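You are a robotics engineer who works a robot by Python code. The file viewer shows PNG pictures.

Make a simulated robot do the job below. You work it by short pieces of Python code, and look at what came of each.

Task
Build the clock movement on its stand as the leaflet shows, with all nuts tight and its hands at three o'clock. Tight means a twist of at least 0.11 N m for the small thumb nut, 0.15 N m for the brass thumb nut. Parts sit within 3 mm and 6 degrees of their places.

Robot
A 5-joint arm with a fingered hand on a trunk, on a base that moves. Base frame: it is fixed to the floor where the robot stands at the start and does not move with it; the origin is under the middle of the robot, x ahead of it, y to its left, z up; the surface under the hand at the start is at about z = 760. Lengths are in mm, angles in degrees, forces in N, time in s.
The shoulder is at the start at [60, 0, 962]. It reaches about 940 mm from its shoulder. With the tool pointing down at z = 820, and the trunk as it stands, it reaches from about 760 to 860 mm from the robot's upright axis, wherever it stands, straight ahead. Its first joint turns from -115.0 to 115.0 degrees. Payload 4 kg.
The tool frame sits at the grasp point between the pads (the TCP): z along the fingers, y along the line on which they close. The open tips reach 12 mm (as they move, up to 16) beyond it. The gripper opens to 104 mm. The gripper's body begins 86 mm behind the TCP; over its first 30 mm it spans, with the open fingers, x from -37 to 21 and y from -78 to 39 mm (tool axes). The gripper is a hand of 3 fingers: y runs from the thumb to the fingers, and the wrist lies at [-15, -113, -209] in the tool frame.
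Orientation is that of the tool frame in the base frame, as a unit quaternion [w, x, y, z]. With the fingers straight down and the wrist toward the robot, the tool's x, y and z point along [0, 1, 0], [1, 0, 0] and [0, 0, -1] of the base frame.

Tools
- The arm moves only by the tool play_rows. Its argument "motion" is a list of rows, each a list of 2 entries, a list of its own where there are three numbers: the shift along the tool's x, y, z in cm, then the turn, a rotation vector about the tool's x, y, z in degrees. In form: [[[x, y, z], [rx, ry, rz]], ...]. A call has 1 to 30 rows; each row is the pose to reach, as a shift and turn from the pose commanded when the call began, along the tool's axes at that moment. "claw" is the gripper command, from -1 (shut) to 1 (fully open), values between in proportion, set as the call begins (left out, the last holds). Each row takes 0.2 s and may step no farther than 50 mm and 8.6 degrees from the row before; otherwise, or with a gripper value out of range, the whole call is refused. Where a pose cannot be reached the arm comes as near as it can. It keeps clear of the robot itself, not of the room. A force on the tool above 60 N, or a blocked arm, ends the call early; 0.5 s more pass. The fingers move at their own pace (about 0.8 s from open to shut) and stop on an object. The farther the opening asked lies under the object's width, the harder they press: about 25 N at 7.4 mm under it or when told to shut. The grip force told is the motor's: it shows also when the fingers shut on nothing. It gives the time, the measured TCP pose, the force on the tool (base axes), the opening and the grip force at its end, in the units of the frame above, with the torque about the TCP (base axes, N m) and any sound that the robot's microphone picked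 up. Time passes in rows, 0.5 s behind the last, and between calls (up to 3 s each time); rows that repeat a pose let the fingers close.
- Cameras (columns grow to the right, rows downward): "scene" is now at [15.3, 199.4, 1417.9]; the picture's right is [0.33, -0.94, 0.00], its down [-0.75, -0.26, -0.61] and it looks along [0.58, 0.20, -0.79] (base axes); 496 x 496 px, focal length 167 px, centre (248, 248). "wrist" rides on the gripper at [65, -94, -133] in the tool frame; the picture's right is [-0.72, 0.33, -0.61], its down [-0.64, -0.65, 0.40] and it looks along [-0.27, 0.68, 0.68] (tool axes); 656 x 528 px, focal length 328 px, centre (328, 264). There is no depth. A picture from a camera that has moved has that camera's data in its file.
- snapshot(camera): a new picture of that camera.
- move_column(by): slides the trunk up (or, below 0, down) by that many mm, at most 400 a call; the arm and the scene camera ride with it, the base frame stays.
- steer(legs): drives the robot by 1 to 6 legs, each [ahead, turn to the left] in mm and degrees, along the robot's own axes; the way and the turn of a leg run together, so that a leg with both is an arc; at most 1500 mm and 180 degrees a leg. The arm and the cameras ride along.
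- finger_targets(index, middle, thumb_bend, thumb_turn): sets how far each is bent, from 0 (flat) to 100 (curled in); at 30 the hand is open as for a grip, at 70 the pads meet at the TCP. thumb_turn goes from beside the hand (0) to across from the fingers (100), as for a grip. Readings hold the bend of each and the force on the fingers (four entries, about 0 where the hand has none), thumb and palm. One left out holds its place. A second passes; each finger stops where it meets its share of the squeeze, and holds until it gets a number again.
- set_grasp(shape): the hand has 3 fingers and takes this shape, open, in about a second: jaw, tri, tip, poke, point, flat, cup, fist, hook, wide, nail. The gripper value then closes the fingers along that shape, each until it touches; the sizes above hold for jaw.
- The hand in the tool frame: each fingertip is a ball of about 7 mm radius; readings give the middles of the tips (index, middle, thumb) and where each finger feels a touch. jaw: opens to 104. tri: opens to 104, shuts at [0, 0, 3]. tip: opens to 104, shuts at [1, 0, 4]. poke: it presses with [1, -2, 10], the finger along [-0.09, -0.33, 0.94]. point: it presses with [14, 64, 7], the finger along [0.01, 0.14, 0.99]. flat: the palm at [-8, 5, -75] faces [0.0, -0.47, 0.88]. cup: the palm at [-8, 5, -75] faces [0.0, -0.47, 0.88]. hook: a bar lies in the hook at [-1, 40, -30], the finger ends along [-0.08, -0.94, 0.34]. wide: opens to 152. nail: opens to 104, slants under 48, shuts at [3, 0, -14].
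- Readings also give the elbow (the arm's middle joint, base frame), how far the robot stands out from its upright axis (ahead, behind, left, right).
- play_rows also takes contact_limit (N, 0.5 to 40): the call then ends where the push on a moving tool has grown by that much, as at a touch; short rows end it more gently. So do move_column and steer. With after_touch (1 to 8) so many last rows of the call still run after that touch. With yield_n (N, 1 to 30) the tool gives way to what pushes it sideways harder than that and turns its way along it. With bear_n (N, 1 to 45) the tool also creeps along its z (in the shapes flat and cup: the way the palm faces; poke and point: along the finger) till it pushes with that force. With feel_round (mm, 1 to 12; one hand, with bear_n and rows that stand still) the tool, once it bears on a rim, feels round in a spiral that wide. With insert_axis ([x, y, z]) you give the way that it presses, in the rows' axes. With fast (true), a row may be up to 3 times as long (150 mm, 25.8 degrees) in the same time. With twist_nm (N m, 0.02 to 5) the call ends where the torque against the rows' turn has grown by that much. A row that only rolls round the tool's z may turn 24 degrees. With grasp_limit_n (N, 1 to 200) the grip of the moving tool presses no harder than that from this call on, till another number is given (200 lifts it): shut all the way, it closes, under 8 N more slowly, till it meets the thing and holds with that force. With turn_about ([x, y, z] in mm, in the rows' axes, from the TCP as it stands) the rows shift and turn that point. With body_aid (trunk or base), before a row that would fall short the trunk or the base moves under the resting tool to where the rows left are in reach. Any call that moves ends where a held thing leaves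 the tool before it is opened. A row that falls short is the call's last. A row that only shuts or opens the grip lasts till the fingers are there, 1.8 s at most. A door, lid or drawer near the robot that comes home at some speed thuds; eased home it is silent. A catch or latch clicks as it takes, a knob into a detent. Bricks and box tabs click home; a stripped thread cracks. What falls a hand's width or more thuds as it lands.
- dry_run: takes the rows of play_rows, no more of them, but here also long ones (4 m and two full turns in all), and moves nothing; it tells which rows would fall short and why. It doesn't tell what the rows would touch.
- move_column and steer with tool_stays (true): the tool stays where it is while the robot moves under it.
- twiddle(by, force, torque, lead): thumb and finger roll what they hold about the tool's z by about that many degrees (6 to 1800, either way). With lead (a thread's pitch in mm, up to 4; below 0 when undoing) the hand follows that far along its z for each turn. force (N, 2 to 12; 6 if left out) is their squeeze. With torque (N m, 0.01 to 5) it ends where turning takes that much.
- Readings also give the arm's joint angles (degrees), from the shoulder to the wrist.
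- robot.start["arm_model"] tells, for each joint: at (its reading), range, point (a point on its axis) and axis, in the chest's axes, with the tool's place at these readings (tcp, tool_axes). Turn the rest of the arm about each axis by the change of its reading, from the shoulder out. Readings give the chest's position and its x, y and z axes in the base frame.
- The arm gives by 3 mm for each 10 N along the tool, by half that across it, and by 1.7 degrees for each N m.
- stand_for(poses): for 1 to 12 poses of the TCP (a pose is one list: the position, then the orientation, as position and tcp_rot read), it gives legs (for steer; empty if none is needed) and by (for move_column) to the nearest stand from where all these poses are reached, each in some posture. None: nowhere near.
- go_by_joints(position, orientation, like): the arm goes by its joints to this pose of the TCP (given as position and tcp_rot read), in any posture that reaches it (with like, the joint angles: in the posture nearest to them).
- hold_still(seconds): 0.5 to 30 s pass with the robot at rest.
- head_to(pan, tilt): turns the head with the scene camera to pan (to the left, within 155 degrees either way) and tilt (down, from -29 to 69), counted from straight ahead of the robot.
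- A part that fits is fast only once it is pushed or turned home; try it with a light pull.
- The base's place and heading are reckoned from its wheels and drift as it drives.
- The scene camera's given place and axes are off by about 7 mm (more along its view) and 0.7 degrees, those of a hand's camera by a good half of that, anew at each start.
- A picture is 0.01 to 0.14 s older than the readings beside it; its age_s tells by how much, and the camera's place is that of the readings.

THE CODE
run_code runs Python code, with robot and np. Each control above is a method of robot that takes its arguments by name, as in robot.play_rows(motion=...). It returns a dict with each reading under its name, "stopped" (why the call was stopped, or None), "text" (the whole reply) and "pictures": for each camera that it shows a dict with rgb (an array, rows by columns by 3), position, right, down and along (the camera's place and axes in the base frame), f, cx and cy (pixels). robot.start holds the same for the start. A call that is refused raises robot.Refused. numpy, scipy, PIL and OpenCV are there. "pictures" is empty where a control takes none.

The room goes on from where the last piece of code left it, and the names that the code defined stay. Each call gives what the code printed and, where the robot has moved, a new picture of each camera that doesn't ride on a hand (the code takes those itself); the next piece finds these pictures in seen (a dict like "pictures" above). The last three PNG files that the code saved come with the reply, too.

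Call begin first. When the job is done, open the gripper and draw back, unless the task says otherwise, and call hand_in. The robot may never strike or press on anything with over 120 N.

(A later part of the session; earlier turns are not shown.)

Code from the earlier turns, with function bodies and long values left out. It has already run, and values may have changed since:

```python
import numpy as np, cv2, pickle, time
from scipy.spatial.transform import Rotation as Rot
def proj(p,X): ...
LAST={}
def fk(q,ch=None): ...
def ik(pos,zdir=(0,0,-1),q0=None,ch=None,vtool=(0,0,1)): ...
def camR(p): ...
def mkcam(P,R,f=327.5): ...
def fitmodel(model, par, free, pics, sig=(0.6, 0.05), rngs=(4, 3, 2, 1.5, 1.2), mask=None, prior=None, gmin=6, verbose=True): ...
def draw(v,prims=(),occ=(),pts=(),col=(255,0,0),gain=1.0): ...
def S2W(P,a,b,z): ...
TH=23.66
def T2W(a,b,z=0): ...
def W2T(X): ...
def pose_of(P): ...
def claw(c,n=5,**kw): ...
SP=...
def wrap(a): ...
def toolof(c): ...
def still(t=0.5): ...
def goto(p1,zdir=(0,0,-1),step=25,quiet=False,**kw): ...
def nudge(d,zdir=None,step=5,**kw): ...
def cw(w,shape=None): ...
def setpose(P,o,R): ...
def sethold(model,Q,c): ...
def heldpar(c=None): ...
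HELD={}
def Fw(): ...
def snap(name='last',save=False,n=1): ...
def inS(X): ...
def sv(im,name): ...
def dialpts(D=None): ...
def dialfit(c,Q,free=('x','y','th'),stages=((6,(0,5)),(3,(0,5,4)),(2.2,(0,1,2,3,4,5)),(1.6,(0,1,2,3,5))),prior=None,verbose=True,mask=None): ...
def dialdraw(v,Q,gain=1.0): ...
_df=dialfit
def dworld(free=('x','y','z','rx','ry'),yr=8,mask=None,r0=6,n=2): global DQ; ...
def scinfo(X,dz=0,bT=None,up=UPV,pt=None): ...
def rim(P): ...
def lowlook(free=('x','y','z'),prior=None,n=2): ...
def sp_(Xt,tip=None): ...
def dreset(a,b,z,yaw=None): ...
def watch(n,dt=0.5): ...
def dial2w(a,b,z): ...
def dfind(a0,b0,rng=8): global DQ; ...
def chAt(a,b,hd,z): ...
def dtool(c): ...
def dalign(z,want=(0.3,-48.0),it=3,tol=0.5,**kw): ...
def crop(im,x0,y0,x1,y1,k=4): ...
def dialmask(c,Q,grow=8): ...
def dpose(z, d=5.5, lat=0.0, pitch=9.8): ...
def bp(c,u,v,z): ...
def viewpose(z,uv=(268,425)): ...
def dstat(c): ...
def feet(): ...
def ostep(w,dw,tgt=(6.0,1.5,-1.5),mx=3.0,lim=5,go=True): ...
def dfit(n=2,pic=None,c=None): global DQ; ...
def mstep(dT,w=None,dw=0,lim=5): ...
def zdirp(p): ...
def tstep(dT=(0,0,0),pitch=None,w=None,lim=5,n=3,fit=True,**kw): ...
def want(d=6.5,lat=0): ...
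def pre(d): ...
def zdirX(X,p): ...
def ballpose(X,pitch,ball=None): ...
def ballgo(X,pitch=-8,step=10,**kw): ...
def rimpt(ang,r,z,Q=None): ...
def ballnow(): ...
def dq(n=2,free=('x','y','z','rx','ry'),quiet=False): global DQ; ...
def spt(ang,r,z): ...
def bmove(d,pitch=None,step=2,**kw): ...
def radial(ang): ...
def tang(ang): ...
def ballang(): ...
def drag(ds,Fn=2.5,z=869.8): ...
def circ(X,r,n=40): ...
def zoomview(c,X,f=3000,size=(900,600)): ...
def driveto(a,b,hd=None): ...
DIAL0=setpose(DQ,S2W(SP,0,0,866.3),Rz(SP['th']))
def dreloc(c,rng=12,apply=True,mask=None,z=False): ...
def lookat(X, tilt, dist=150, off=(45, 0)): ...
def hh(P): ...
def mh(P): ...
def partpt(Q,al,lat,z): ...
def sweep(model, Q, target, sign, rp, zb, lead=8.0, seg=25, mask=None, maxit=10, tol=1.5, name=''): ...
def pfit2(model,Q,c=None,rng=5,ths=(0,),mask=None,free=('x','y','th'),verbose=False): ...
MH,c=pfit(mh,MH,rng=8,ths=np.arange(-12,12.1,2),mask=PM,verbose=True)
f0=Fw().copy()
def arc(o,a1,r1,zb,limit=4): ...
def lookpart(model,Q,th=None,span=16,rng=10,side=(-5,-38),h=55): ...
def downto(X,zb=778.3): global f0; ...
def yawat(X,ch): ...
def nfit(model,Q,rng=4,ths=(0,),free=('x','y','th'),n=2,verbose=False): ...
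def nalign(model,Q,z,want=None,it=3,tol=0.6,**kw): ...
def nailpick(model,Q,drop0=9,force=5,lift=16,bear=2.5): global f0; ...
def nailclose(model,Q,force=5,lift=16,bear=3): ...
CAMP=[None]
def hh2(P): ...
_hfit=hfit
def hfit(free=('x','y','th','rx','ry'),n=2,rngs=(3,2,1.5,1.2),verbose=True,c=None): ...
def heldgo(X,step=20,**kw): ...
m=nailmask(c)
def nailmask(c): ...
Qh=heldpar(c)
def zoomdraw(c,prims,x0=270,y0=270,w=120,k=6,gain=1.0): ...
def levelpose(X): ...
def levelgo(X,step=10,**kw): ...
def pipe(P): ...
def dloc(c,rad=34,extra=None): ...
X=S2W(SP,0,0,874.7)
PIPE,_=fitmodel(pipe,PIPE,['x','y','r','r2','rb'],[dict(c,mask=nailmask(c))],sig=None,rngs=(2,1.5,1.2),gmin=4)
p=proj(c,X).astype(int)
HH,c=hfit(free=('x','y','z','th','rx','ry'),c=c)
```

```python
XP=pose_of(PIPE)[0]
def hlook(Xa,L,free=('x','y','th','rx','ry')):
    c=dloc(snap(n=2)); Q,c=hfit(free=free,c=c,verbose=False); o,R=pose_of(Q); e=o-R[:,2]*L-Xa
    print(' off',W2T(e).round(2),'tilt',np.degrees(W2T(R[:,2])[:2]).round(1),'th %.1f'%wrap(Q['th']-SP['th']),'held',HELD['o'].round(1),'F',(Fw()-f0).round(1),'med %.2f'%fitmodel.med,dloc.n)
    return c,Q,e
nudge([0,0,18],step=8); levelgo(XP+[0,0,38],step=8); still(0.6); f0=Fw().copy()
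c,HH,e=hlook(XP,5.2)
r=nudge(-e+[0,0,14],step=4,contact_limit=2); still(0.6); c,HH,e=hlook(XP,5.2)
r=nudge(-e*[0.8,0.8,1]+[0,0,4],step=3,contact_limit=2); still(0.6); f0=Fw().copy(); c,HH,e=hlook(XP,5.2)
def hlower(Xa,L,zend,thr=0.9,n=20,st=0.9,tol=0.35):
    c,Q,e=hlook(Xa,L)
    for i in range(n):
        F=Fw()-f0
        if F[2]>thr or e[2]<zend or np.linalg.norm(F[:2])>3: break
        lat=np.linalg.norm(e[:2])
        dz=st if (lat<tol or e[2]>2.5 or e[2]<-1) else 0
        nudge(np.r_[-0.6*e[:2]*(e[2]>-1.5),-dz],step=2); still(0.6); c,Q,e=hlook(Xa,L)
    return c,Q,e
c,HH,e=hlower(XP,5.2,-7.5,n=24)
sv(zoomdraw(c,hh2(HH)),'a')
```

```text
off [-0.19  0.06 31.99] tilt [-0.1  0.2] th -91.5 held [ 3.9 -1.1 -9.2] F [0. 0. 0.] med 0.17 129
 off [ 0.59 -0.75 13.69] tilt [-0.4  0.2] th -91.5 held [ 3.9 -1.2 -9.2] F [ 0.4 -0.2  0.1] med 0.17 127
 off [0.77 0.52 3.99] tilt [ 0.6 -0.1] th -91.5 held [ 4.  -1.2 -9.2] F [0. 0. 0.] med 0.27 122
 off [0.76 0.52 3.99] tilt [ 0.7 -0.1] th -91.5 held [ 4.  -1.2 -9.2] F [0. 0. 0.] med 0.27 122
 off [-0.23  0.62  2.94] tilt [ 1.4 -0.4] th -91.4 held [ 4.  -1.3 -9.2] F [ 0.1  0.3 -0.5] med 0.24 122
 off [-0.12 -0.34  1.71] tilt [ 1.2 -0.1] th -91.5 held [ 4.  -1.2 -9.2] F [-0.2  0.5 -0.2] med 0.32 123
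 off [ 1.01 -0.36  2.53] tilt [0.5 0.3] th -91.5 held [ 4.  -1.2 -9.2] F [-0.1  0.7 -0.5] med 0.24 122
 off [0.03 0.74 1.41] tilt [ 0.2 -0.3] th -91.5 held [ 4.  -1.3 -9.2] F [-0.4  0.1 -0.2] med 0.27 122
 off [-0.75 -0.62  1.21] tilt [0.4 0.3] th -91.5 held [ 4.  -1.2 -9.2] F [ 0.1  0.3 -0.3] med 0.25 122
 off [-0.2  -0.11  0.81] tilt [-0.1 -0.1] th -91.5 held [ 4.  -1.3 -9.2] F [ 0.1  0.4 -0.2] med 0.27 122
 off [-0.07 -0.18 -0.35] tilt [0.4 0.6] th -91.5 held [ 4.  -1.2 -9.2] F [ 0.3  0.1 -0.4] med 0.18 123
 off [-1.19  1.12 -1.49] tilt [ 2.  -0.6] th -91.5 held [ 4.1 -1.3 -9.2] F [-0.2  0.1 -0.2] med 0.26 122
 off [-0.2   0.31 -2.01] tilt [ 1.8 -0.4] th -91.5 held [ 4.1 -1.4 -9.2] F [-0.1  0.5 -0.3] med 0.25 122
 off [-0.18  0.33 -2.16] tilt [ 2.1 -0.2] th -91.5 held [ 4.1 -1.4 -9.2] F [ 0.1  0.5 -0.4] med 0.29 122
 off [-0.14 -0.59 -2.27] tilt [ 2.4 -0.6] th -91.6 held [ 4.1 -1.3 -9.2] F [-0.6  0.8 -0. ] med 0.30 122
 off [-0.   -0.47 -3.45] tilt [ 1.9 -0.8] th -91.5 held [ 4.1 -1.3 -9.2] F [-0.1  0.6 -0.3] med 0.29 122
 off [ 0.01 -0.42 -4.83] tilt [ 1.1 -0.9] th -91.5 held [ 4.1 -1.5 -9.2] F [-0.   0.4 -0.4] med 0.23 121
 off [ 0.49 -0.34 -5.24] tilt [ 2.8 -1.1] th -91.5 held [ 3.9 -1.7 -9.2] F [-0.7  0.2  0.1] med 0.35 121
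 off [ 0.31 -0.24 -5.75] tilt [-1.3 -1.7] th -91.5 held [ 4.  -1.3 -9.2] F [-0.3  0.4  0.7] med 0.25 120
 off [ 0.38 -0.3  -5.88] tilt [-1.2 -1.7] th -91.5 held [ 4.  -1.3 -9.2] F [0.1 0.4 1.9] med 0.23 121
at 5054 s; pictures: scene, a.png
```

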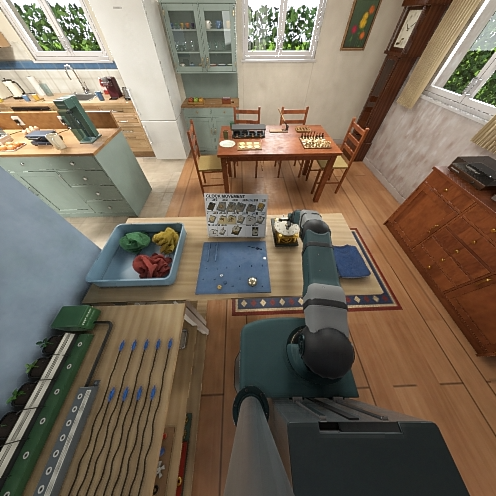

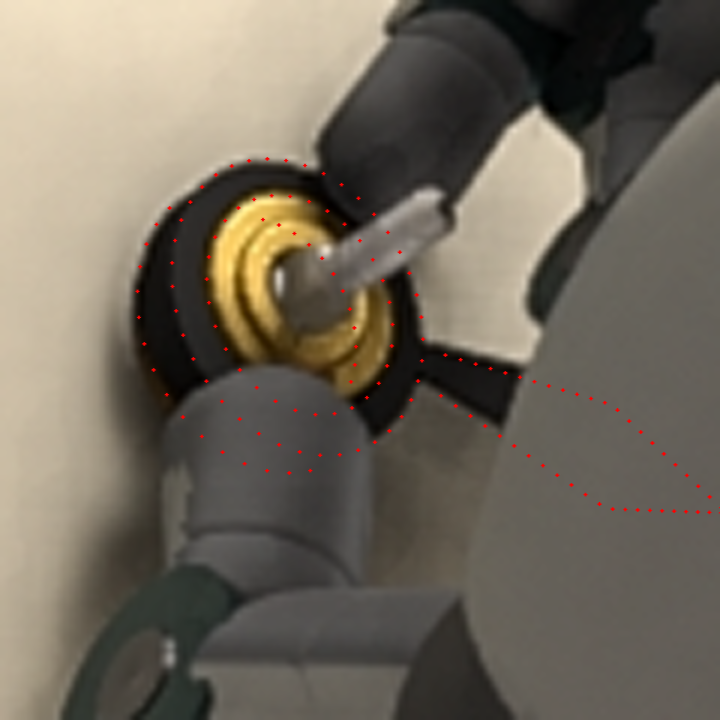

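```python
for i in range(3):
    nudge([0,0,-0.7],step=2); still(0.6); c,HH,e=hlook(XP,5.2)
    if (Fw()-f0)[2]>4: break
print(LAST.get('touch'),LAST['finger forces'])
nudge([0,0,0.8],step=2)
claw(cw(36),6,grasp_limit_n=5); nudge([0,0,12],step=3,contact_limit=3); nudge([0,0,32],step=8,contact_limit=3); HELD['on']=False
goto(S2W(SP,-15,-65,925),quiet=True); still(0.8)
c=dloc(snap(n=4)); 
CAMP[0]=c['position']
HQ,_=fitmodel(hh,dict(HH,rx=0,ry=0,z=873),['x','y','z','th','rx','ry'],[dict(c,mask=nailmask(c))],sig=None,rngs=(4,3,2,1.5,1.2),gmin=4)
print(inS(pose_of(HQ)[0]),wrap(HQ['th']-SP['th']),np.degrees(W2T(pose_of(HQ)[1][:,2])[:2]))
sv(draw(zoomview(c,S2W(SP,0,-20,870),f=1400,size=(900,700)),*hh(HQ)),'a')
```

```text
off [ 0.36 -0.28 -5.9 ] tilt [-1.5 -1.8] th -91.5 held [ 4.  -1.3 -9.2] F [0.2 0.1 2. ] med 0.22 121
 off [ 0.3  -0.31 -6.22] tilt [-2.1 -2.1] th -91.5 held [ 4.  -0.9 -9.2] F [0.8 0.1 3.8] med 0.31 121
 off [-0.12  0.05 -6.37] tilt [-0.9 -1.3] th -91.6 held [ 3.8 -0.8 -9.2] F [ 0.7 -0.3  4.8] med 0.26 121
[[0.6, 11.0, -8.3], None, [0.0, -12.9, -7.6]] [8.4, 0.0, 0.0, 0.1, 6.5, 0.1]
n 129 med 0.16 x=847.31(0.32) y=213.58(0.10) z=872.79(0.72) th=-62.88(0.41) rx=1.14(0.90) ry=0.14(0.93)
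[  0.03   0.16 872.79] -87.18766171736628 [-0.33 -1.1 ]
at 5065 s; pictures: scene, a.png
```

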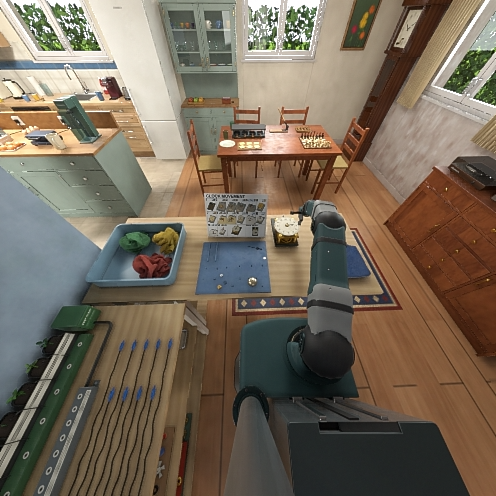

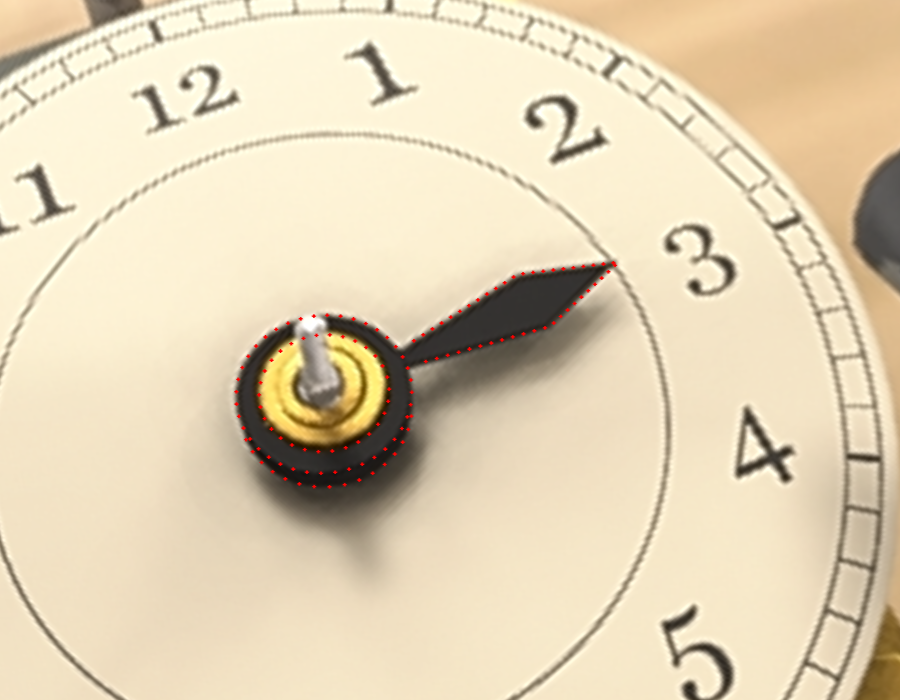

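```python
HOURQ=dict(HQ)
p=proj(c,S2W(SP,0,0,878)).astype(int)
def sqm(P):
    o,R=pose_of(P); W=lambda a,b,z: o+R@np.array([a,b,z],float); q=P['q']; cs=[(q,q),(-q,q),(-q,-q),(q,-q)]
    return [('seg',W(*cs[k],0),W(*cs[(k+1)%4],0),5) for k in range(4)],[]
X=XP*[1,1,0]+[0,0,879]; SQ=dict(x=X[0],y=X[1],z=879,rx=0,ry=0,th=SP['th'],q=2.5)
sv(np.hstack([zoomdraw(c,([],[]),p[0]-20,p[1]-22,40,16),zoomdraw(c,sqm(SQ),p[0]-20,p[1]-22,40,16)]),'b')
claw(cw(29),4,grasp_limit_n=20)
X=pose_of(MH)[0]; goto(X+[0,0,150],quiet=True); goto(X+[0,0,45],quiet=True); still(0.6)
MH,c=nfit(mh,MH,rng=8,ths=(-2,0,2),verbose=True); print(W2T(pose_of(MH)[0]).round(1),'th %.1f'%wrap(MH['th']-TH))
MH,c=nalign(mh,MH,4,want=(2.2,-0.5))
MH,c=nailpick(mh,MH)
sv(zoomdraw(c,mh(MH),200,200,220,4,gain=1.4),'a')
```

```text
n 131 med 0.13 x=655.96(0.05) y=351.00(0.07) th=97.26(0.09)
[741.7  58.2 772.4] th 73.6
  in tool [ 1.   0.4 43.6] th 73.6 med 0.12
  in tool [ 0.3 -0.6  5. ] th 73.2 med 0.26
  in tool [ 2.2 -0.4  4.9] th 73.1 med 0.24
None
touch True TCP z 763.0 [-0.2 -0.5  1.3] [[6.8, 18.3, -7.2], None, None] in tool [ 1.6 -0.3 -9.8]
at 5083 s; pictures: scene, b.png, a.png
```

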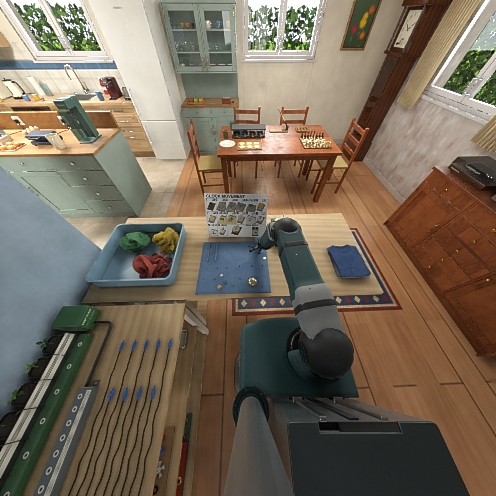

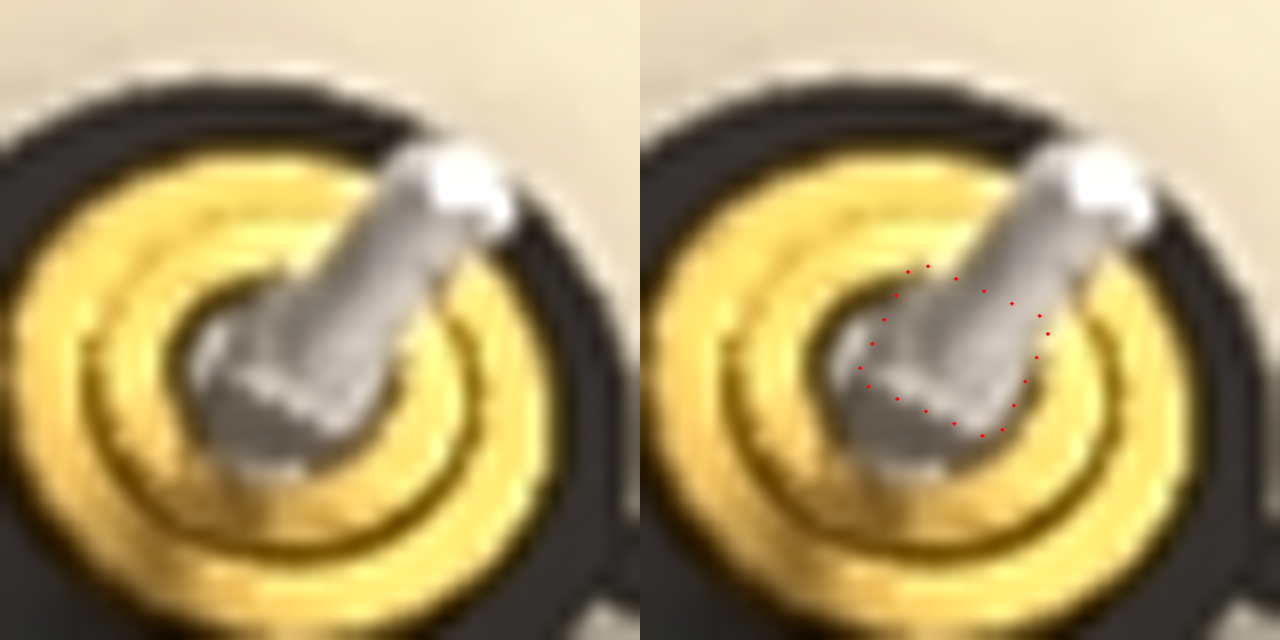

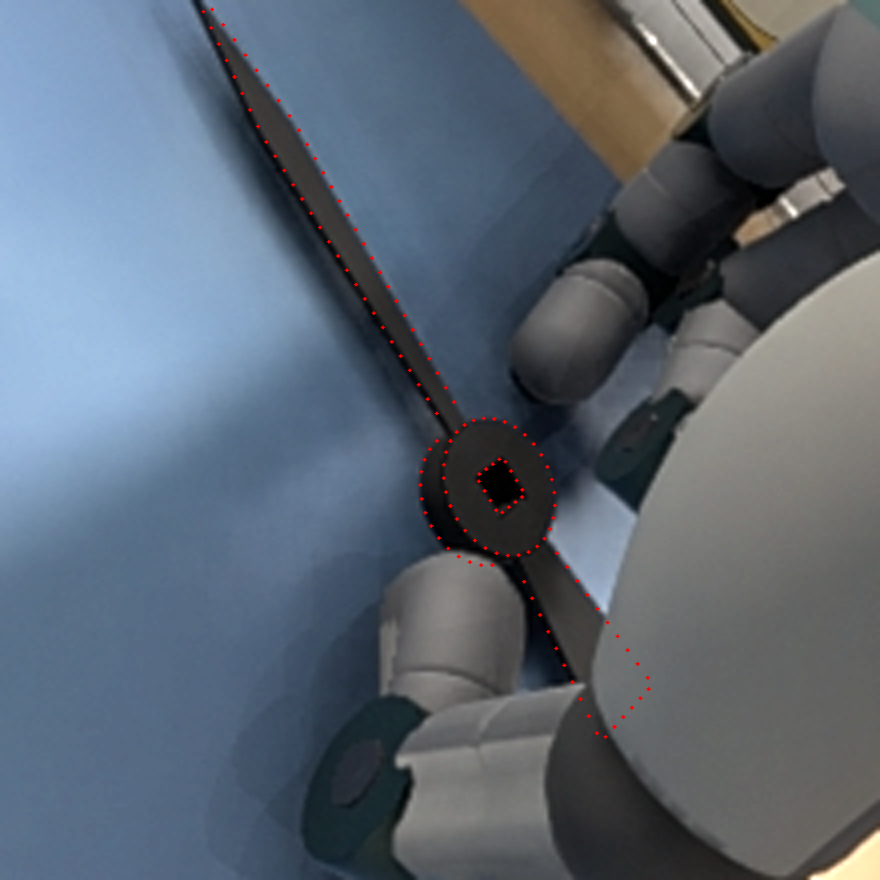

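```python
hfit=_hfit
MH,c,c0=nailclose(mh,MH); HELD['on']=True
nudge([0,0,135],step=15)
heldgo(S2W(SP,-45,-10,930)); heldgo(S2W(SP,-45,-25,895),step=8); still(0.8)
def dloc(c,rad=26,extra=None):
    m=nailmask(c)
    if HELD.get('on',True):
        Qh=heldpar(c); o,R=pose_of(Qh); p=proj(c,o); cv2.circle(m,(int(p[0]),int(p[1])),rad,0,-1)
        if HELD['model'] is mh:
            a=proj(c,o+R[:,0]*80); b=proj(c,o-R[:,0]*34); cv2.line(m,tuple(int(x) for x in a),tuple(int(x) for x in b),0,22)
    for (a0,b0,z0),(a1,b1,z1),w in BLADES:
        a=proj(c,S2W(SP,a0,b0,z0)); b=proj(c,S2W(SP,a1,b1,z1)); cv2.line(m,tuple(int(x) for x in a),tuple(int(x) for x in b),0,w)
    Q=_df(c,DIAL0,free=('x','y','z'),stages=((4,(0,)),(2.2,(0,1,2,4)),(1.6,(0,1,2))),verbose=False,mask=m)
    d=np.array([DIAL0[k]-Q[k] for k in 'xyz']); c.update(mkcam(c['position']+d,camR(c))); dloc.d=d; dloc.n=dialfit.n
    return c
BLADES=[((0,0,872),(2,-52,872),22)]
c=dloc(snap(n=4)); print(dloc.d,dloc.n)
for i in range(2): MH,c=hfit(free=('x','y','z','th','rx','ry'),c=c)
sv(zoomdraw(c,mh(MH),200,170,220,4),'a'); print(levelpose(S2W(SP,0,0,890)))
```

```text
['ft_force: [0.7, -0.4, 2.8]', 'mean force: [-0.25, -1.12, 3.27]', 'moment: [0.03, 0.01, -0.03]', 'grip_width: 12.9', 'grip_force: 5.0', 'shape: nail', 'bend: [74.0, 100.0, 50.0, 100.0]', 'finger forces: [5.8, 0.0, 0.0, 0.1, 5.8, 0.1]', 'fingertips: [[2.7, 13.6, -14.3], [-8.4, -3.1, -56.5], [2.6, -14.7, -14.6]]', 'touch: [[2.1, 8.5, -9.5], -, [1.8, -10.2, -10.9]]'] None
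closed: in tool [ 2.   0.1 -9.7] tilt -2.8520449497830342 3.3189401462670176 [[1.6, 7.6, -8.7], None, [2.5, -10.1, -11.5]] [-0.3 -1.   2.8]
['ft_force: [0.1, -0.5, -0.8]', 'mean force: [0.11, -0.06, -0.05]', 'moment: [0.01, -0.05, -0.01]', 'grip_width: 12.5', 'grip_force: 5.0', 'shape: nail', 'bend: [74.0, 100.0, 50.0, 100.0]', 'finger forces: [5.0, 0.1, 0.0, 0.1, 5.3, 0.0]', 'fingertips: [[2.9, 13.5, -13.9], [-8.4, -3.1, -56.5], [1.4, -14.8, -14.7]]', 'touch: [[0.9, 6.7, -8.1], -, [0.4, -10.1, -8.1]]']
   held [ 1.18  0.73 -9.67] N [-0.1   0.22 -0.97] th 69.3 med 0.17 n 55
[ 0.49  0.92 -0.18] 121
   held [ 1.62 -0.37 -9.61] N [-0.07  0.15 -0.99] th 49.1 med 0.37 n 60
   held [ 1.66 -0.25 -9.57] N [-0.07  0.15 -0.99] th 49.0 med 0.34 n 56
(array([849.66, 211.79, 880.7 ]), array([ 0.16, -0.02, -0.99]), array([ 7.54, 76.14, 58.04,  0.18, -5.4 ]), np.float64(56.05016625695799))
at 5097 s; pictures: scene, a.png
```

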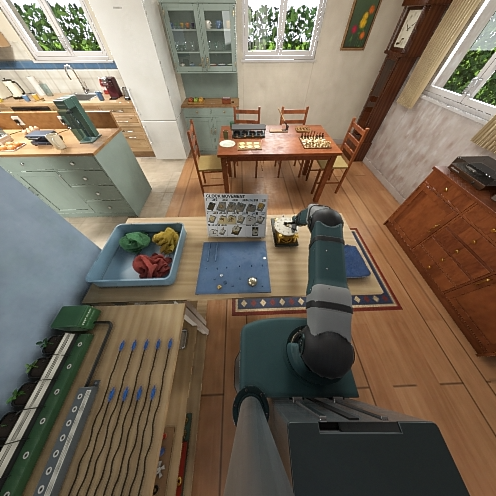

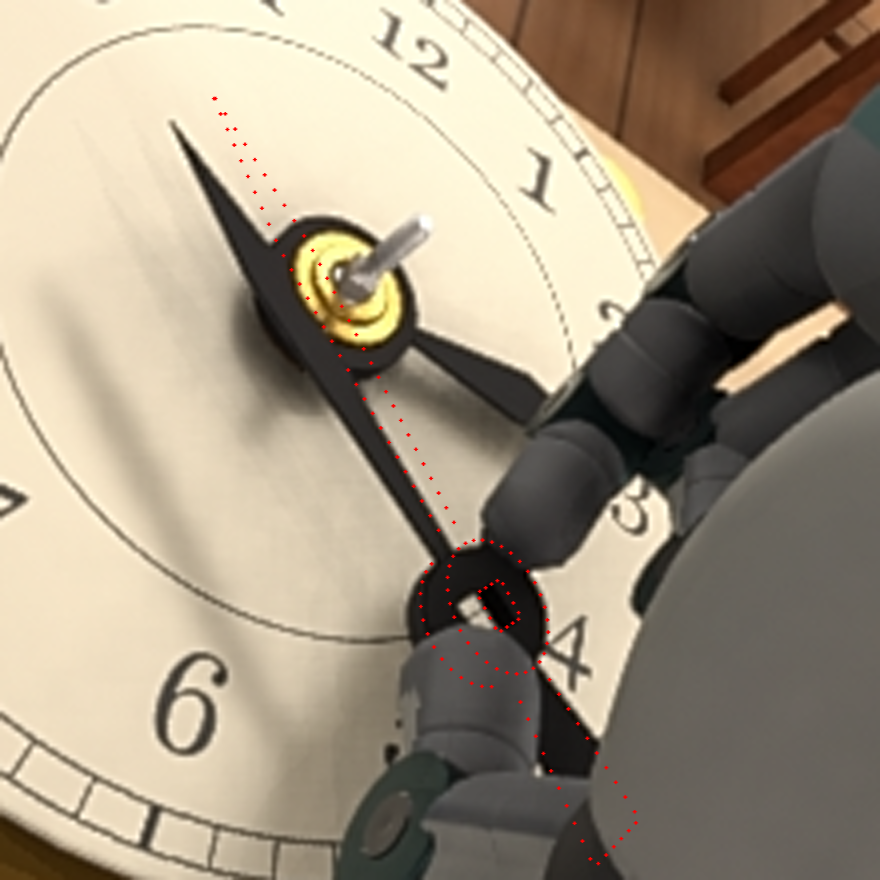

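```python
def multifit(c,rolls=(0,10,20,30),pitches=(-10,0,10),yaws=(-6,0,6),o0=(2,-0.5,-9.3),rel=65,model=None):
    model=model or HELD['model']; P,R=toolof(c); best=[]; c2=dict(c,mask=nailmask(c))
    for ro in rolls:
      for pi in pitches:
        for yw in yaws:
            a=np.radians(rel+yw); R0=np.c_[[np.sin(a),np.cos(a),0],[np.cos(a),-np.sin(a),0],[0,0,-1]]
            Rh=Rot.from_rotvec([0,-np.radians(ro),0]).as_matrix()@Rot.from_rotvec([np.radians(pi),0,0]).as_matrix()@R0
            o=np.array(o0)+[0,0,2]+Rh[:,2]*2
            Q=setpose(HELD['par'],P+R@o,R@Rh)
            try: Q,_=fitmodel(model,Q,['x','y','z','th','rx','ry'],[c2],sig=None,rngs=(5,3,2,1.5,1.0),gmin=4,prior=dict(x=2,y=2,z=1,rx=6,ry=6,th=6),verbose=False)
            except Exception: continue
            n=sum(len(a_[1]) for a_ in fitmodel.data); o,Rq=pose_of(Q)
            best.append((n*(1-fitmodel.med),n,round(fitmodel.med,2),(R.T@(o-P)).round(1),(R.T@Rq)[:,2].round(2),Q))
    best.sort(key=lambda t:-t[0])
    for b in best[:5]: print(b[1:5],'th %.1f'%wrap(b[5]['th']-SP['th']))
    return best[0][5]
MH=multifit(c); sethold(mh,MH,c)
o,R=pose_of(MH); print('tip',inS(o+R[:,0]*77),'tail',inS(o-R[:,0]*32),Fw())
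sv(zoomdraw(c,mh(MH),200,170,220,4),'a')
```

```text
(89, np.float64(0.1), array([ 2.5, -1.8, -8.9]), array([ 0.14, -0.15, -0.98])) th 52.0
(88, np.float64(0.11), array([ 2.5, -1.9, -9. ]), array([ 0.17, -0.18, -0.97])) th 51.7
(88, np.float64(0.11), array([ 2.4, -1.8, -8.8]), array([ 0.15, -0.17, -0.97])) th 52.2
(90, np.float64(0.14), array([ 2.3, -1.6, -8.6]), array([ 0.13, -0.17, -0.98])) th 52.7
(89, np.float64(0.14), array([ 2.6, -1.9, -9.1]), array([ 0.14, -0.13, -0.98])) th 51.8
tip [ -0.51  36.33 885.45] tail [-68.02 -48.96 892.43] [-0.14 -0.07  0.09]
at 5097 s; pictures: a.png
```

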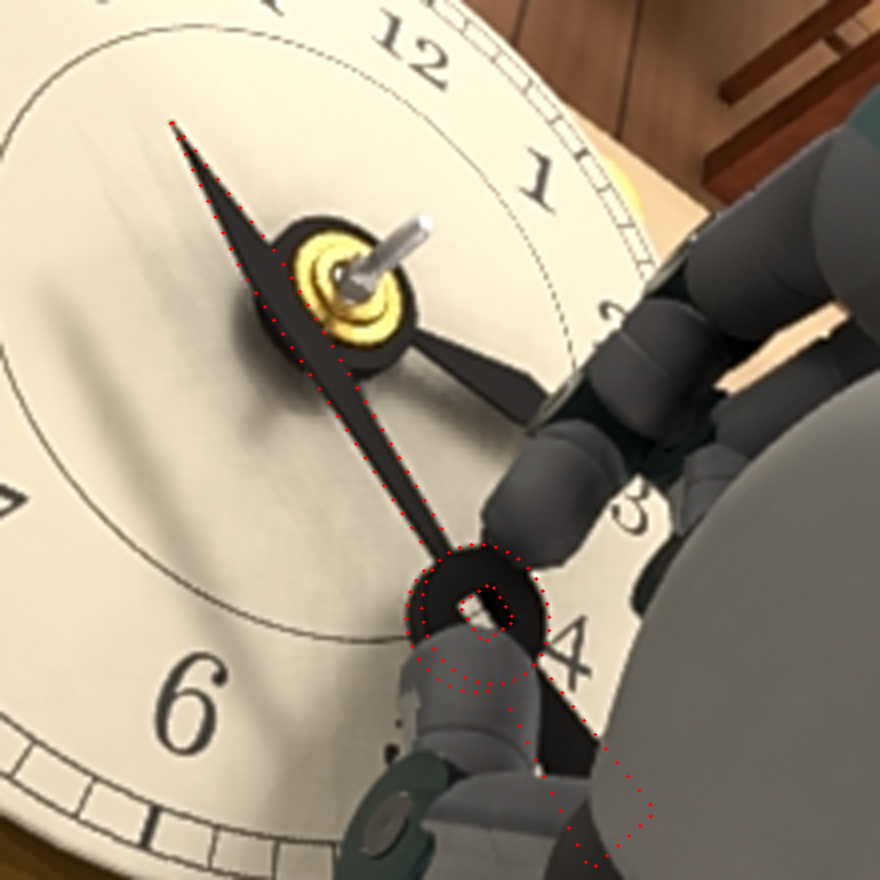

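```python
_mh=mh
def mh2(P):
    pr,oc=_mh(P); o,R=pose_of(P); W=lambda a,b,z: o+R@np.array([a,b,z],float); q=P['sq']
    d=R.T@(o-CAMP[0]); sx,sy=np.sign(d[0]),np.sign(d[1])
    keep=[]
    for p_ in pr:
        keep.append(p_)
    if HOLEVIS[0]:
        keep=keep[:2]+keep[6:]
        sh=np.array([-d[0],-d[1]])/d[2]*(-P['h'])   # shift of the top opening as seen on the bottom plane
        keep+=[('seg',W(sx*q,sy*q*0.7,-P['h']),W(sx*q,sy*q*0.1,-P['h']),2),('seg',W(sx*q*0.7,sy*q,-P['h']),W(-sx*q*0.1,sy*q,-P['h']),3),
               ('seg',W(-sx*q,-sy*q*0.7,0),W(-sx*q,-sy*q*0.1,0),2),('seg',W(-sx*q*0.7,-sy*q,0),W(sx*q*0.1,-sy*q,0),3)]
    return keep,oc
HOLEVIS=[True]; CAMP[0]=c['position']
HELD['model']=mh2; mh_models=(mh,mh2)
def hfit(free=('x','y','th','rx','ry'),n=2,rngs=(3,2,1.5,1.2),verbose=True,c=None):
    c=snap(n=n) if c is None else c
    CAMP[0]=c['position']
    return _hfit(free,n,rngs,verbose,c)
def dloc(c,rad=26):
    m=nailmask(c)
    if HELD.get('on',True):
        Qh=heldpar(c); o,R=pose_of(Qh); p=proj(c,o); cv2.circle(m,(int(p[0]),int(p[1])),rad,0,-1)
        if 'lt' in Qh:
            a=proj(c,o+R[:,0]*80); b=proj(c,o-R[:,0]*34); cv2.line(m,tuple(int(x) for x in a),tuple(int(x) for x in b),0,22)
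    for (a0,b0,z0),(a1,b1,z1),w in BLADES:
        a=proj(c,S2W(SP,a0,b0,z0)); b=proj(c,S2W(SP,a1,b1,z1)); cv2.line(m,tuple(int(x) for x in a),tuple(int(x) for x in b),0,w)
    Q=_df(c,DIAL0,free=('x','y','z'),stages=((4,(0,)),(2.2,(0,1,2,4)),(1.6,(0,1,2))),verbose=False,mask=m)
    d=np.array([DIAL0[k]-Q[k] for k in 'xyz']); c.update(mkcam(c['position']+d,camR(c))); dloc.d=d; dloc.n=dialfit.n
    return c
for i in range(2): MH,c=hfit(free=('x','y','z','th','rx','ry'),c=c,rngs=(2,1.5,1.2))
print(levelpose(S2W(SP,0,0,890)))
nudge([0,0,20],step=8)
levelgo(S2W(SP,-30,20,908)); still(0.8)
c=dloc(snap(n=4)); 
for i in range(2): MH,c=hfit(free=('x','y','z','th','rx','ry'),c=c,rngs=(2,1.5,1.2))
sv(zoomdraw(c,mh2(MH),280,280,80,10),'a'); sv(zoomdraw(c,mh2(MH),200,170,220,4),'b')
```

```text
held [ 2.42 -1.78 -8.74] N [ 0.14 -0.16 -0.98] th 52.2 med 0.11 n 85
   held [ 2.35 -1.65 -8.57] N [ 0.14 -0.17 -0.98] th 52.3 med 0.13 n 86
(array([847.52, 212.31, 881.04]), array([-0.17,  0.14, -0.98]), array([ 8.45, 86.14, 31.32, 34.11, 17.06]), np.float64(39.933699276438944))
   held [ 2.11 -1.82 -8.41] N [ 0.1  -0.14 -0.98] th 41.9 med 0.38 n 68
   held [ 2.01 -1.75 -8.31] N [ 0.09 -0.14 -0.99] th 43.2 med 0.47 n 75
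at 5100 s; pictures: scene, a.png, b.png
```

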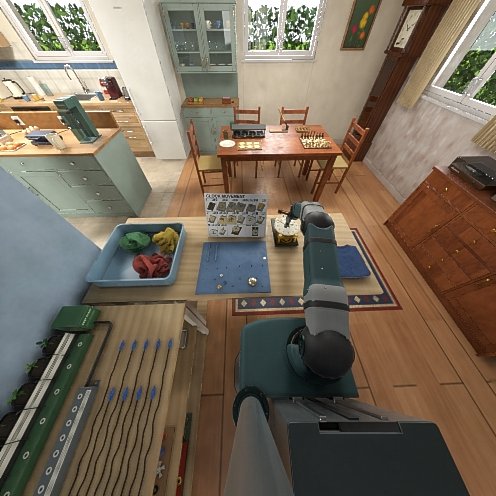

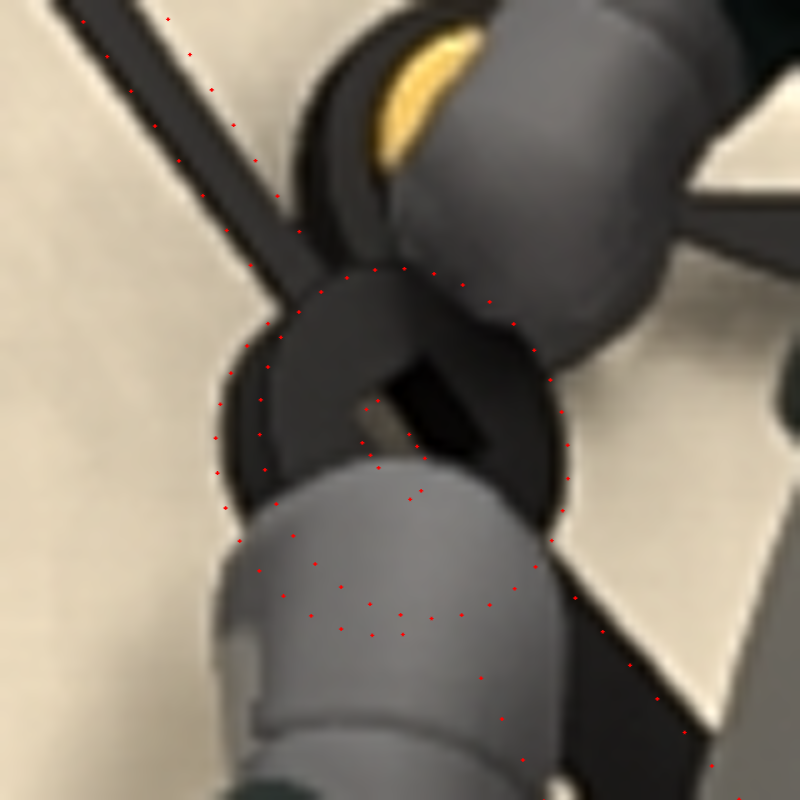

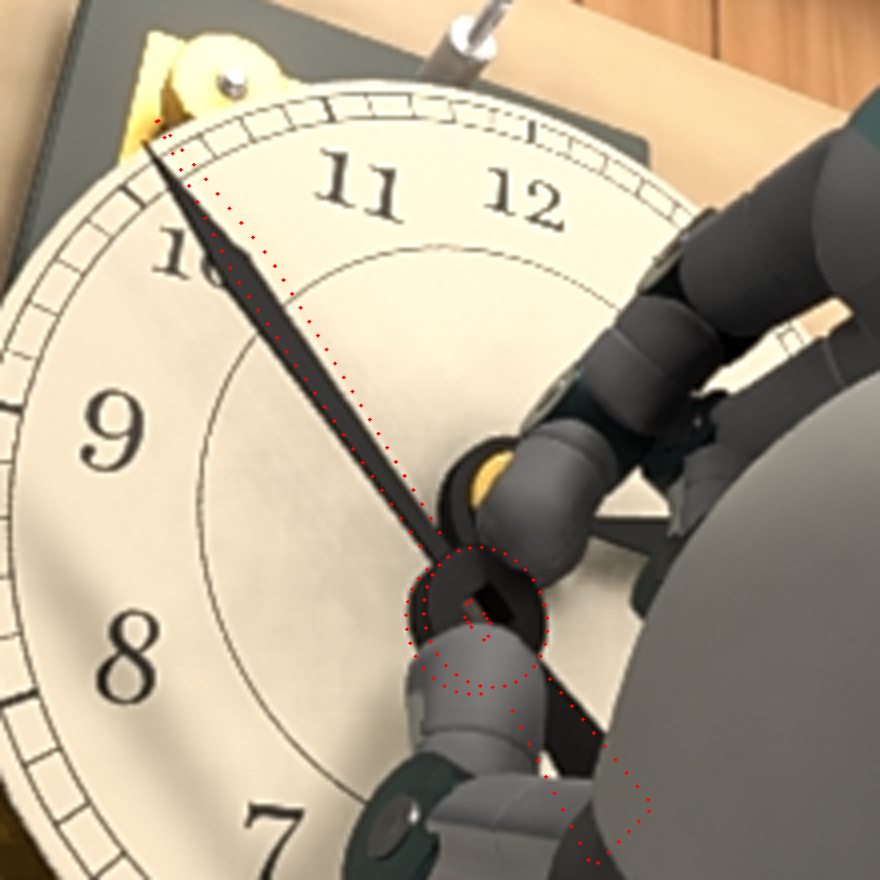

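```python
def hfit2(c=None,verbose=True,free=('x','y','z','th','rx','ry')):
    c=snap(n=2) if c is None else c; CAMP[0]=c['position']; c2=dict(c,mask=nailmask(c)); best=None; Q0=heldpar(c); o0,R0=pose_of(Q0)
    for rv in ((0,0,0),(0,0,3),(0,0,-3),(0,4,0),(0,-4,0)):
        Q=setpose(Q0,o0,R0@Rot.from_rotvec(np.radians(rv)).as_matrix())
        Q,_=fitmodel(HELD['model'],Q,list(free),[c2],sig=None,rngs=(4,3,2,1.5,1.0),gmin=4,prior=dict(x=2,y=2,z=0.4,rx=4,ry=4,th=6),verbose=False)
        n=sum(len(a_[1]) for a_ in fitmodel.data); s=n*(1-fitmodel.med)
        if best is None or s>best[0]: best=(s,Q,fitmodel.med,n)
        if fitmodel.med<0.16 and n>75: break
    Q=best[1]; sethold(HELD['model'],Q,c); fitmodel.med=best[2]
    if verbose: print('   held',HELD['o'].round(2),'N',HELD['R'][:,2].round(3),'th %.1f'%wrap(Q['th']-SP['th']),'med %.2f'%best[2],'n',best[3])
    return Q,c
MH,c=hfit2(c); still(2); c=dloc(snap(n=3)); MH,c=hfit2(c)
sv(zoomdraw(c,mh2(MH),280,280,80,10),'a'); sv(zoomdraw(c,mh2(MH),200,170,220,4),'b'); print(levelpose(S2W(SP,0,0,890)),LAST.get('touch'))
```

```text
held [ 1.94 -1.21 -8.34] N [ 0.08 -0.07 -0.99] th 45.7 med 0.12 n 90
   held [ 2.66 -1.69 -8.16] N [ 0.08 -0.13 -0.99] th 41.7 med 0.07 n 85
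(array([848.16, 211.55, 881.5 ]), array([-0.14,  0.07, -0.99]), array([ 8.23, 85.02, 33.65, 31.44,  9.73]), np.float64(47.33180149713789)) [[0.8, 7.7, -8.3], None, [1.3, -9.8, -7.0]]
at 5102 s; pictures: scene, a.png, b.png
```

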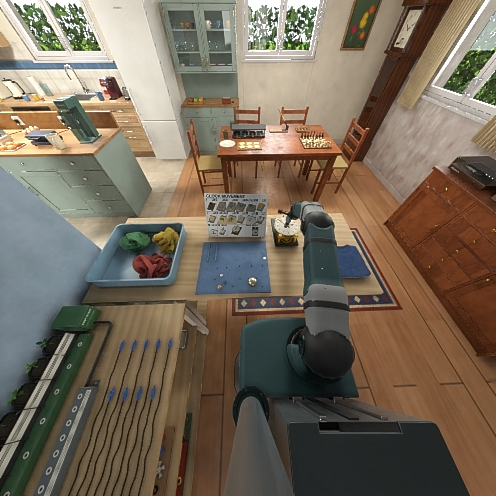

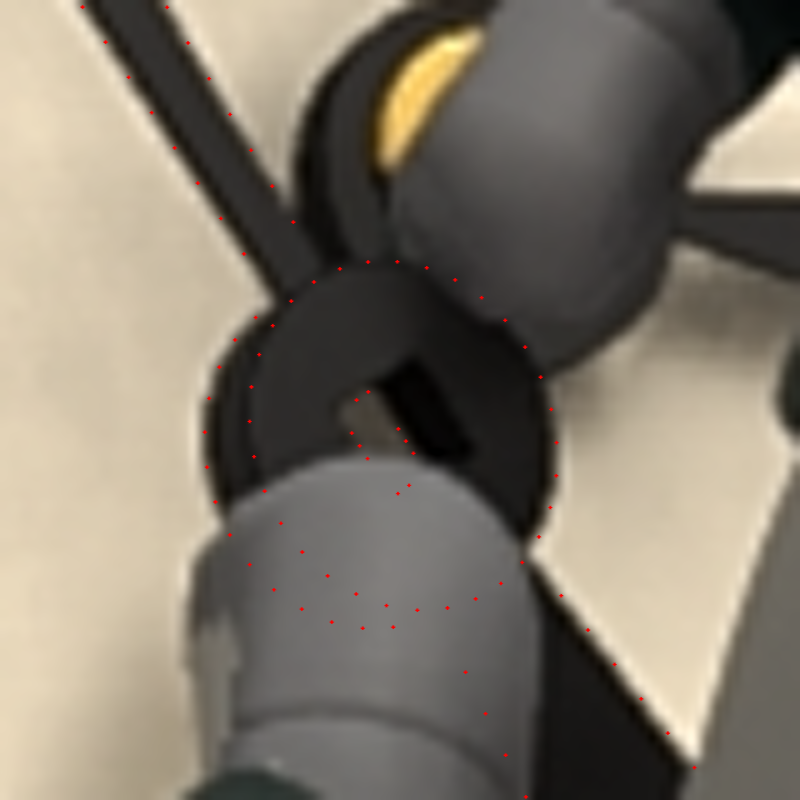

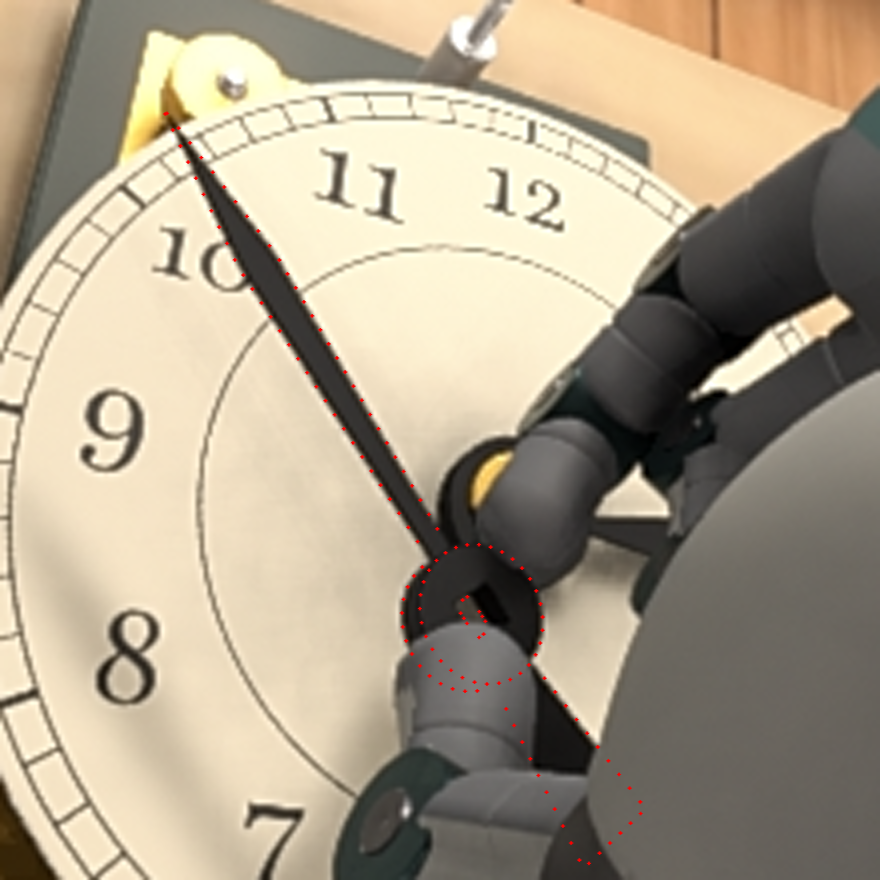

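```python
XS=S2W(SP,-0.1,0.45,893.7)
def hlook(Xa,L,free=('x','y','th','rx','ry')):
    c=dloc(snap(n=2)); Q,c=hfit2(c,verbose=False,free=free); o,R=pose_of(Q); e=o-R[:,2]*L-Xa
    print(' off',W2T(e).round(2),'tilt',np.degrees(W2T(R[:,2])[:2]).round(1),'th %.1f'%wrap(Q['th']-SP['th']),'held',HELD['o'].round(1),'F',(Fw()-f0).round(1),'med %.2f'%fitmodel.med,dloc.n)
    return c,Q,e
levelgo(XS+[0,0,14],step=8); still(0.8); f0=Fw().copy()
c,MH,e=hlook(XS,4.95)
nudge(-e*[0.8,0.8,1]+[0,0,3],step=3,contact_limit=2); still(0.7); f0=Fw().copy()
c,MH,e=hlower(XS,4.95,-3.5,thr=0.8,n=22,tol=0.45)
sv(zoomdraw(c,mh2(MH),280,280,80,10),'a')
```

```text
off [ 0.35 -1.05  6.12] tilt [0.4 0.9] th 45.3 held [ 2.6 -1.8 -8.2] F [0. 0. 0.] med 0.09 121
 off [ 0.54 -0.57  4.03] tilt [1.  1.2] th 44.9 held [ 2.6 -1.8 -8.1] F [0. 0. 0.] med 0.08 122
 off [ 0.57 -0.75  2.84] tilt [3.3 1.9] th 48.4 held [ 2.6 -1.5 -8.2] F [-0.4 -0.7 -0.2] med 0.10 120
 off [-1.17 -0.52  1.31] tilt [ 2.8 -0.2] th 49.7 held [ 2.4 -1.5 -8.2] F [-0.  -0.6 -0.2] med 0.11 122
 off [-0.02  0.62  1.89] tilt [ 3.1 -0.1] th 49.5 held [ 2.5 -1.5 -8.2] F [-0.4 -0.5  0.1] med 0.12 120
 off [-0.02  0.63  1.88] tilt [3.3 0.1] th 49.3 held [ 2.5 -1.5 -8.2] F [-0.1 -0.2  0.1] med 0.12 120
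 off [0.1  0.64 1.44] tilt [ 2.8 -0. ] th 49.6 held [ 2.5 -1.5 -8.2] F [-0.2 -0.3  0.1] med 0.12 120
 off [-0.79 -0.31  1.32] tilt [ 2.7 -0.3] th 49.8 held [ 2.5 -1.5 -8.2] F [ 0.3 -0.4  0.2] med 0.14 121
 off [ 0.33 -0.1   1.08] tilt [3.9 1. ] th 43.9 held [ 2.8 -1.4 -8.2] F [-0.1 -0.1 -0. ] med 0.09 121
 off [ 0.53  0.97 -0.23] tilt [4.  0.7] th 44.0 held [ 2.8 -1.4 -8.2] F [-0.1 -0.4 -0.2] med 0.11 120
 off [ 0.11 -0.26 -0.44] tilt [3.1 2. ] th 46.4 held [ 2.5 -1.8 -8.2] F [-0.1 -0.2 -0.3] med 0.12 121
 off [ 0.17 -0.2  -1.58] tilt [3.4 2.3] th 46.2 held [ 2.5 -1.8 -8.2] F [ 0.2 -0.5 -0.1] med 0.10 121
 off [-0.76 -0.12 -1.78] tilt [3.3 2.2] th 46.3 held [ 2.5 -1.8 -8.2] F [-0.4 -0.3  0.1] med 0.11 121
 off [-0.78 -0.14 -2.88] tilt [3.3 2. ] th 46.3 held [ 2.4 -1.8 -8.2] F [-0.2  0.1  0.1] med 0.09 121
 off [-1.36  0.03 -2.95] tilt [3.1 1.5] th 46.4 held [ 2.5 -1.8 -8.2] F [ 0.9 -0.2 -0. ] med 0.09 120
 off [-1.25 -0.16 -3.68] tilt [ 2.2 -1.5] th 46.5 held [ 2.2 -1.2 -8.3] F [ 2.  -0.2  0.9] med 0.09 120
at 5121 s; pictures: scene, a.png
```

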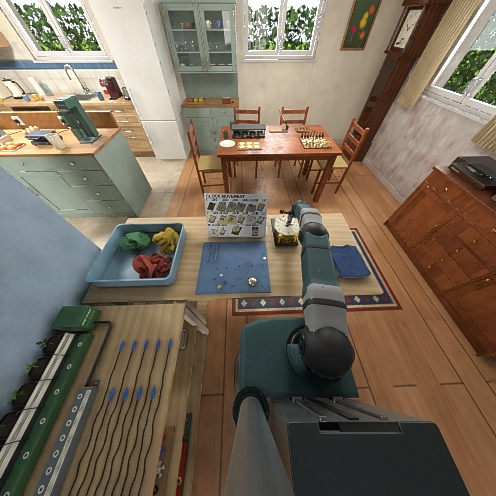

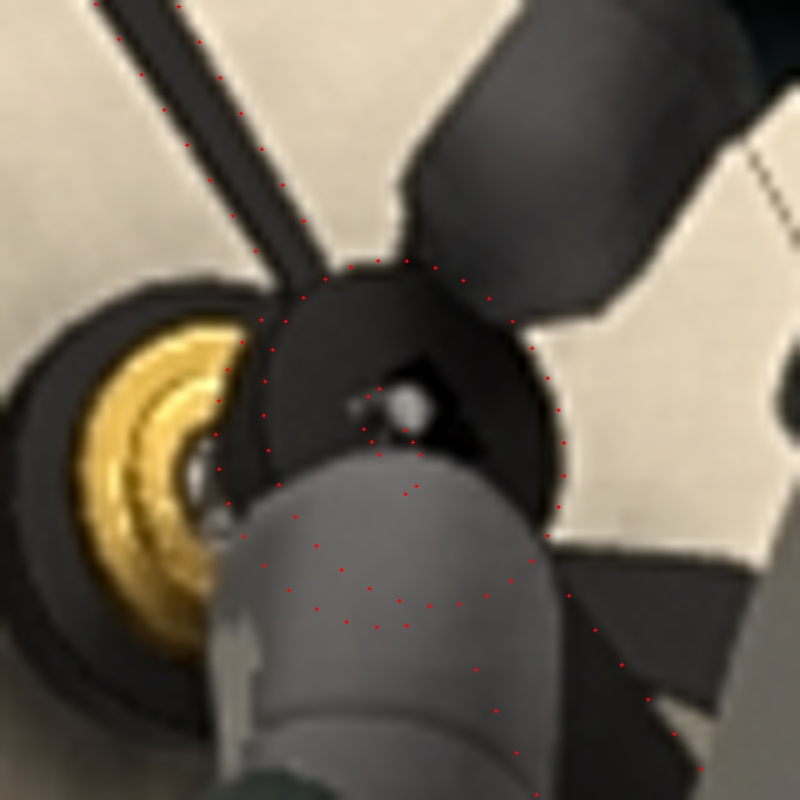

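```python
HOLEVIS[0]=False
def hslide(Xa,L,zend,thr=1.0,n=16,st=1.6,slow=3.0):
    c,Q,e=hlook(Xa,L)
    for i in range(n):
        F=Fw()-f0; lat=np.linalg.norm(F[:2])
        if (F[2]>thr and lat<1.5) or e[2]<zend or np.linalg.norm(F)>6: break
        d=0.3*T2W(F[0],F[1],0)*(lat>0.7)-0.3*e*[1,1,0]
        dz=0 if lat>1.5 else (st if e[2]>zend+slow else 0.7)
        nudge(d+[0,0,-dz],step=2); still(0.6); c,Q,e=hlook(Xa,L)
    return c,Q,e
c,MH,e=hslide(XS,4.95,-16.5,n=20,slow=4.5)
sv(zoomdraw(c,mh2(MH),280,280,80,10),'a'); print(LAST.get('touch'))
```

```text
off [-1.22 -0.14 -3.68] tilt [ 2.7 -1.6] th 46.4 held [ 2.2 -1.2 -8.3] F [ 2.  -0.2  0.9] med 0.11 120
 off [-1.18 -0.11 -4.93] tilt [ 2.8 -0.3] th 47.2 held [ 2.2 -1.3 -8.3] F [ 0.4  0.  -0. ] med 0.12 119
 off [-0.13 -1.13 -6.16] tilt [2.8 0.3] th 47.5 held [ 2.2 -1.3 -8.3] F [ 0.   0.4 -0.1] med 0.11 121
 off [-0.14 -1.13 -7.35] tilt [3.2 0.4] th 47.6 held [ 2.2 -1.3 -8.3] F [-0.  -0.2  0.1] med 0.11 118
 off [ 1.    0.22 -8.93] tilt [3.5 0.5] th 47.7 held [ 2.2 -1.3 -8.3] F [-0.3 -0.7  0.4] med 0.12 121
 off [  0.85   0.4  -10.08] tilt [0.8 0.7] th 47.4 held [ 2.2 -1.8 -8.2] F [-0.5 -0.3 -0.1] med 0.08 122
 off [  0.88   0.48 -11.24] tilt [0.4 1.1] th 47.1 held [ 2.2 -1.9 -8.2] F [-0.3 -0.6  0.1] med 0.07 122
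 off [  0.89   0.46 -13.48] tilt [0.  1.2] th 47.2 held [ 2.2 -1.9 -8.2] F [-0.3 -0.6  0.4] med 0.07 121
 off [ -0.     0.48 -13.64] tilt [-0.3  1.7] th 47.2 held [ 2.2 -1.9 -8.2] F [-0.6 -0.3  0.1] med 0.07 119
 off [ -0.39   0.37 -14.2 ] tilt [-0.6  0.9] th 46.9 held [ 2.2 -1.8 -8.2] F [ 1.8 -0.6  1. ] med 0.08 119
 off [  0.02   0.04 -14.28] tilt [-0.1  0.9] th 44.5 held [ 2.9 -1.4 -8.2] F [-0.1 -0.2  0.7] med 0.09 120
 off [  0.2   -0.01 -14.47] tilt [-0.7  0.8] th 44.3 held [ 2.9 -1.4 -8.2] F [-0.4 -0.2  2.5] med 0.06 119
[[0.8, 7.3, -8.3], None, [0.9, -10.2, -8.5]]
at 5132 s; pictures: scene, a.png
```

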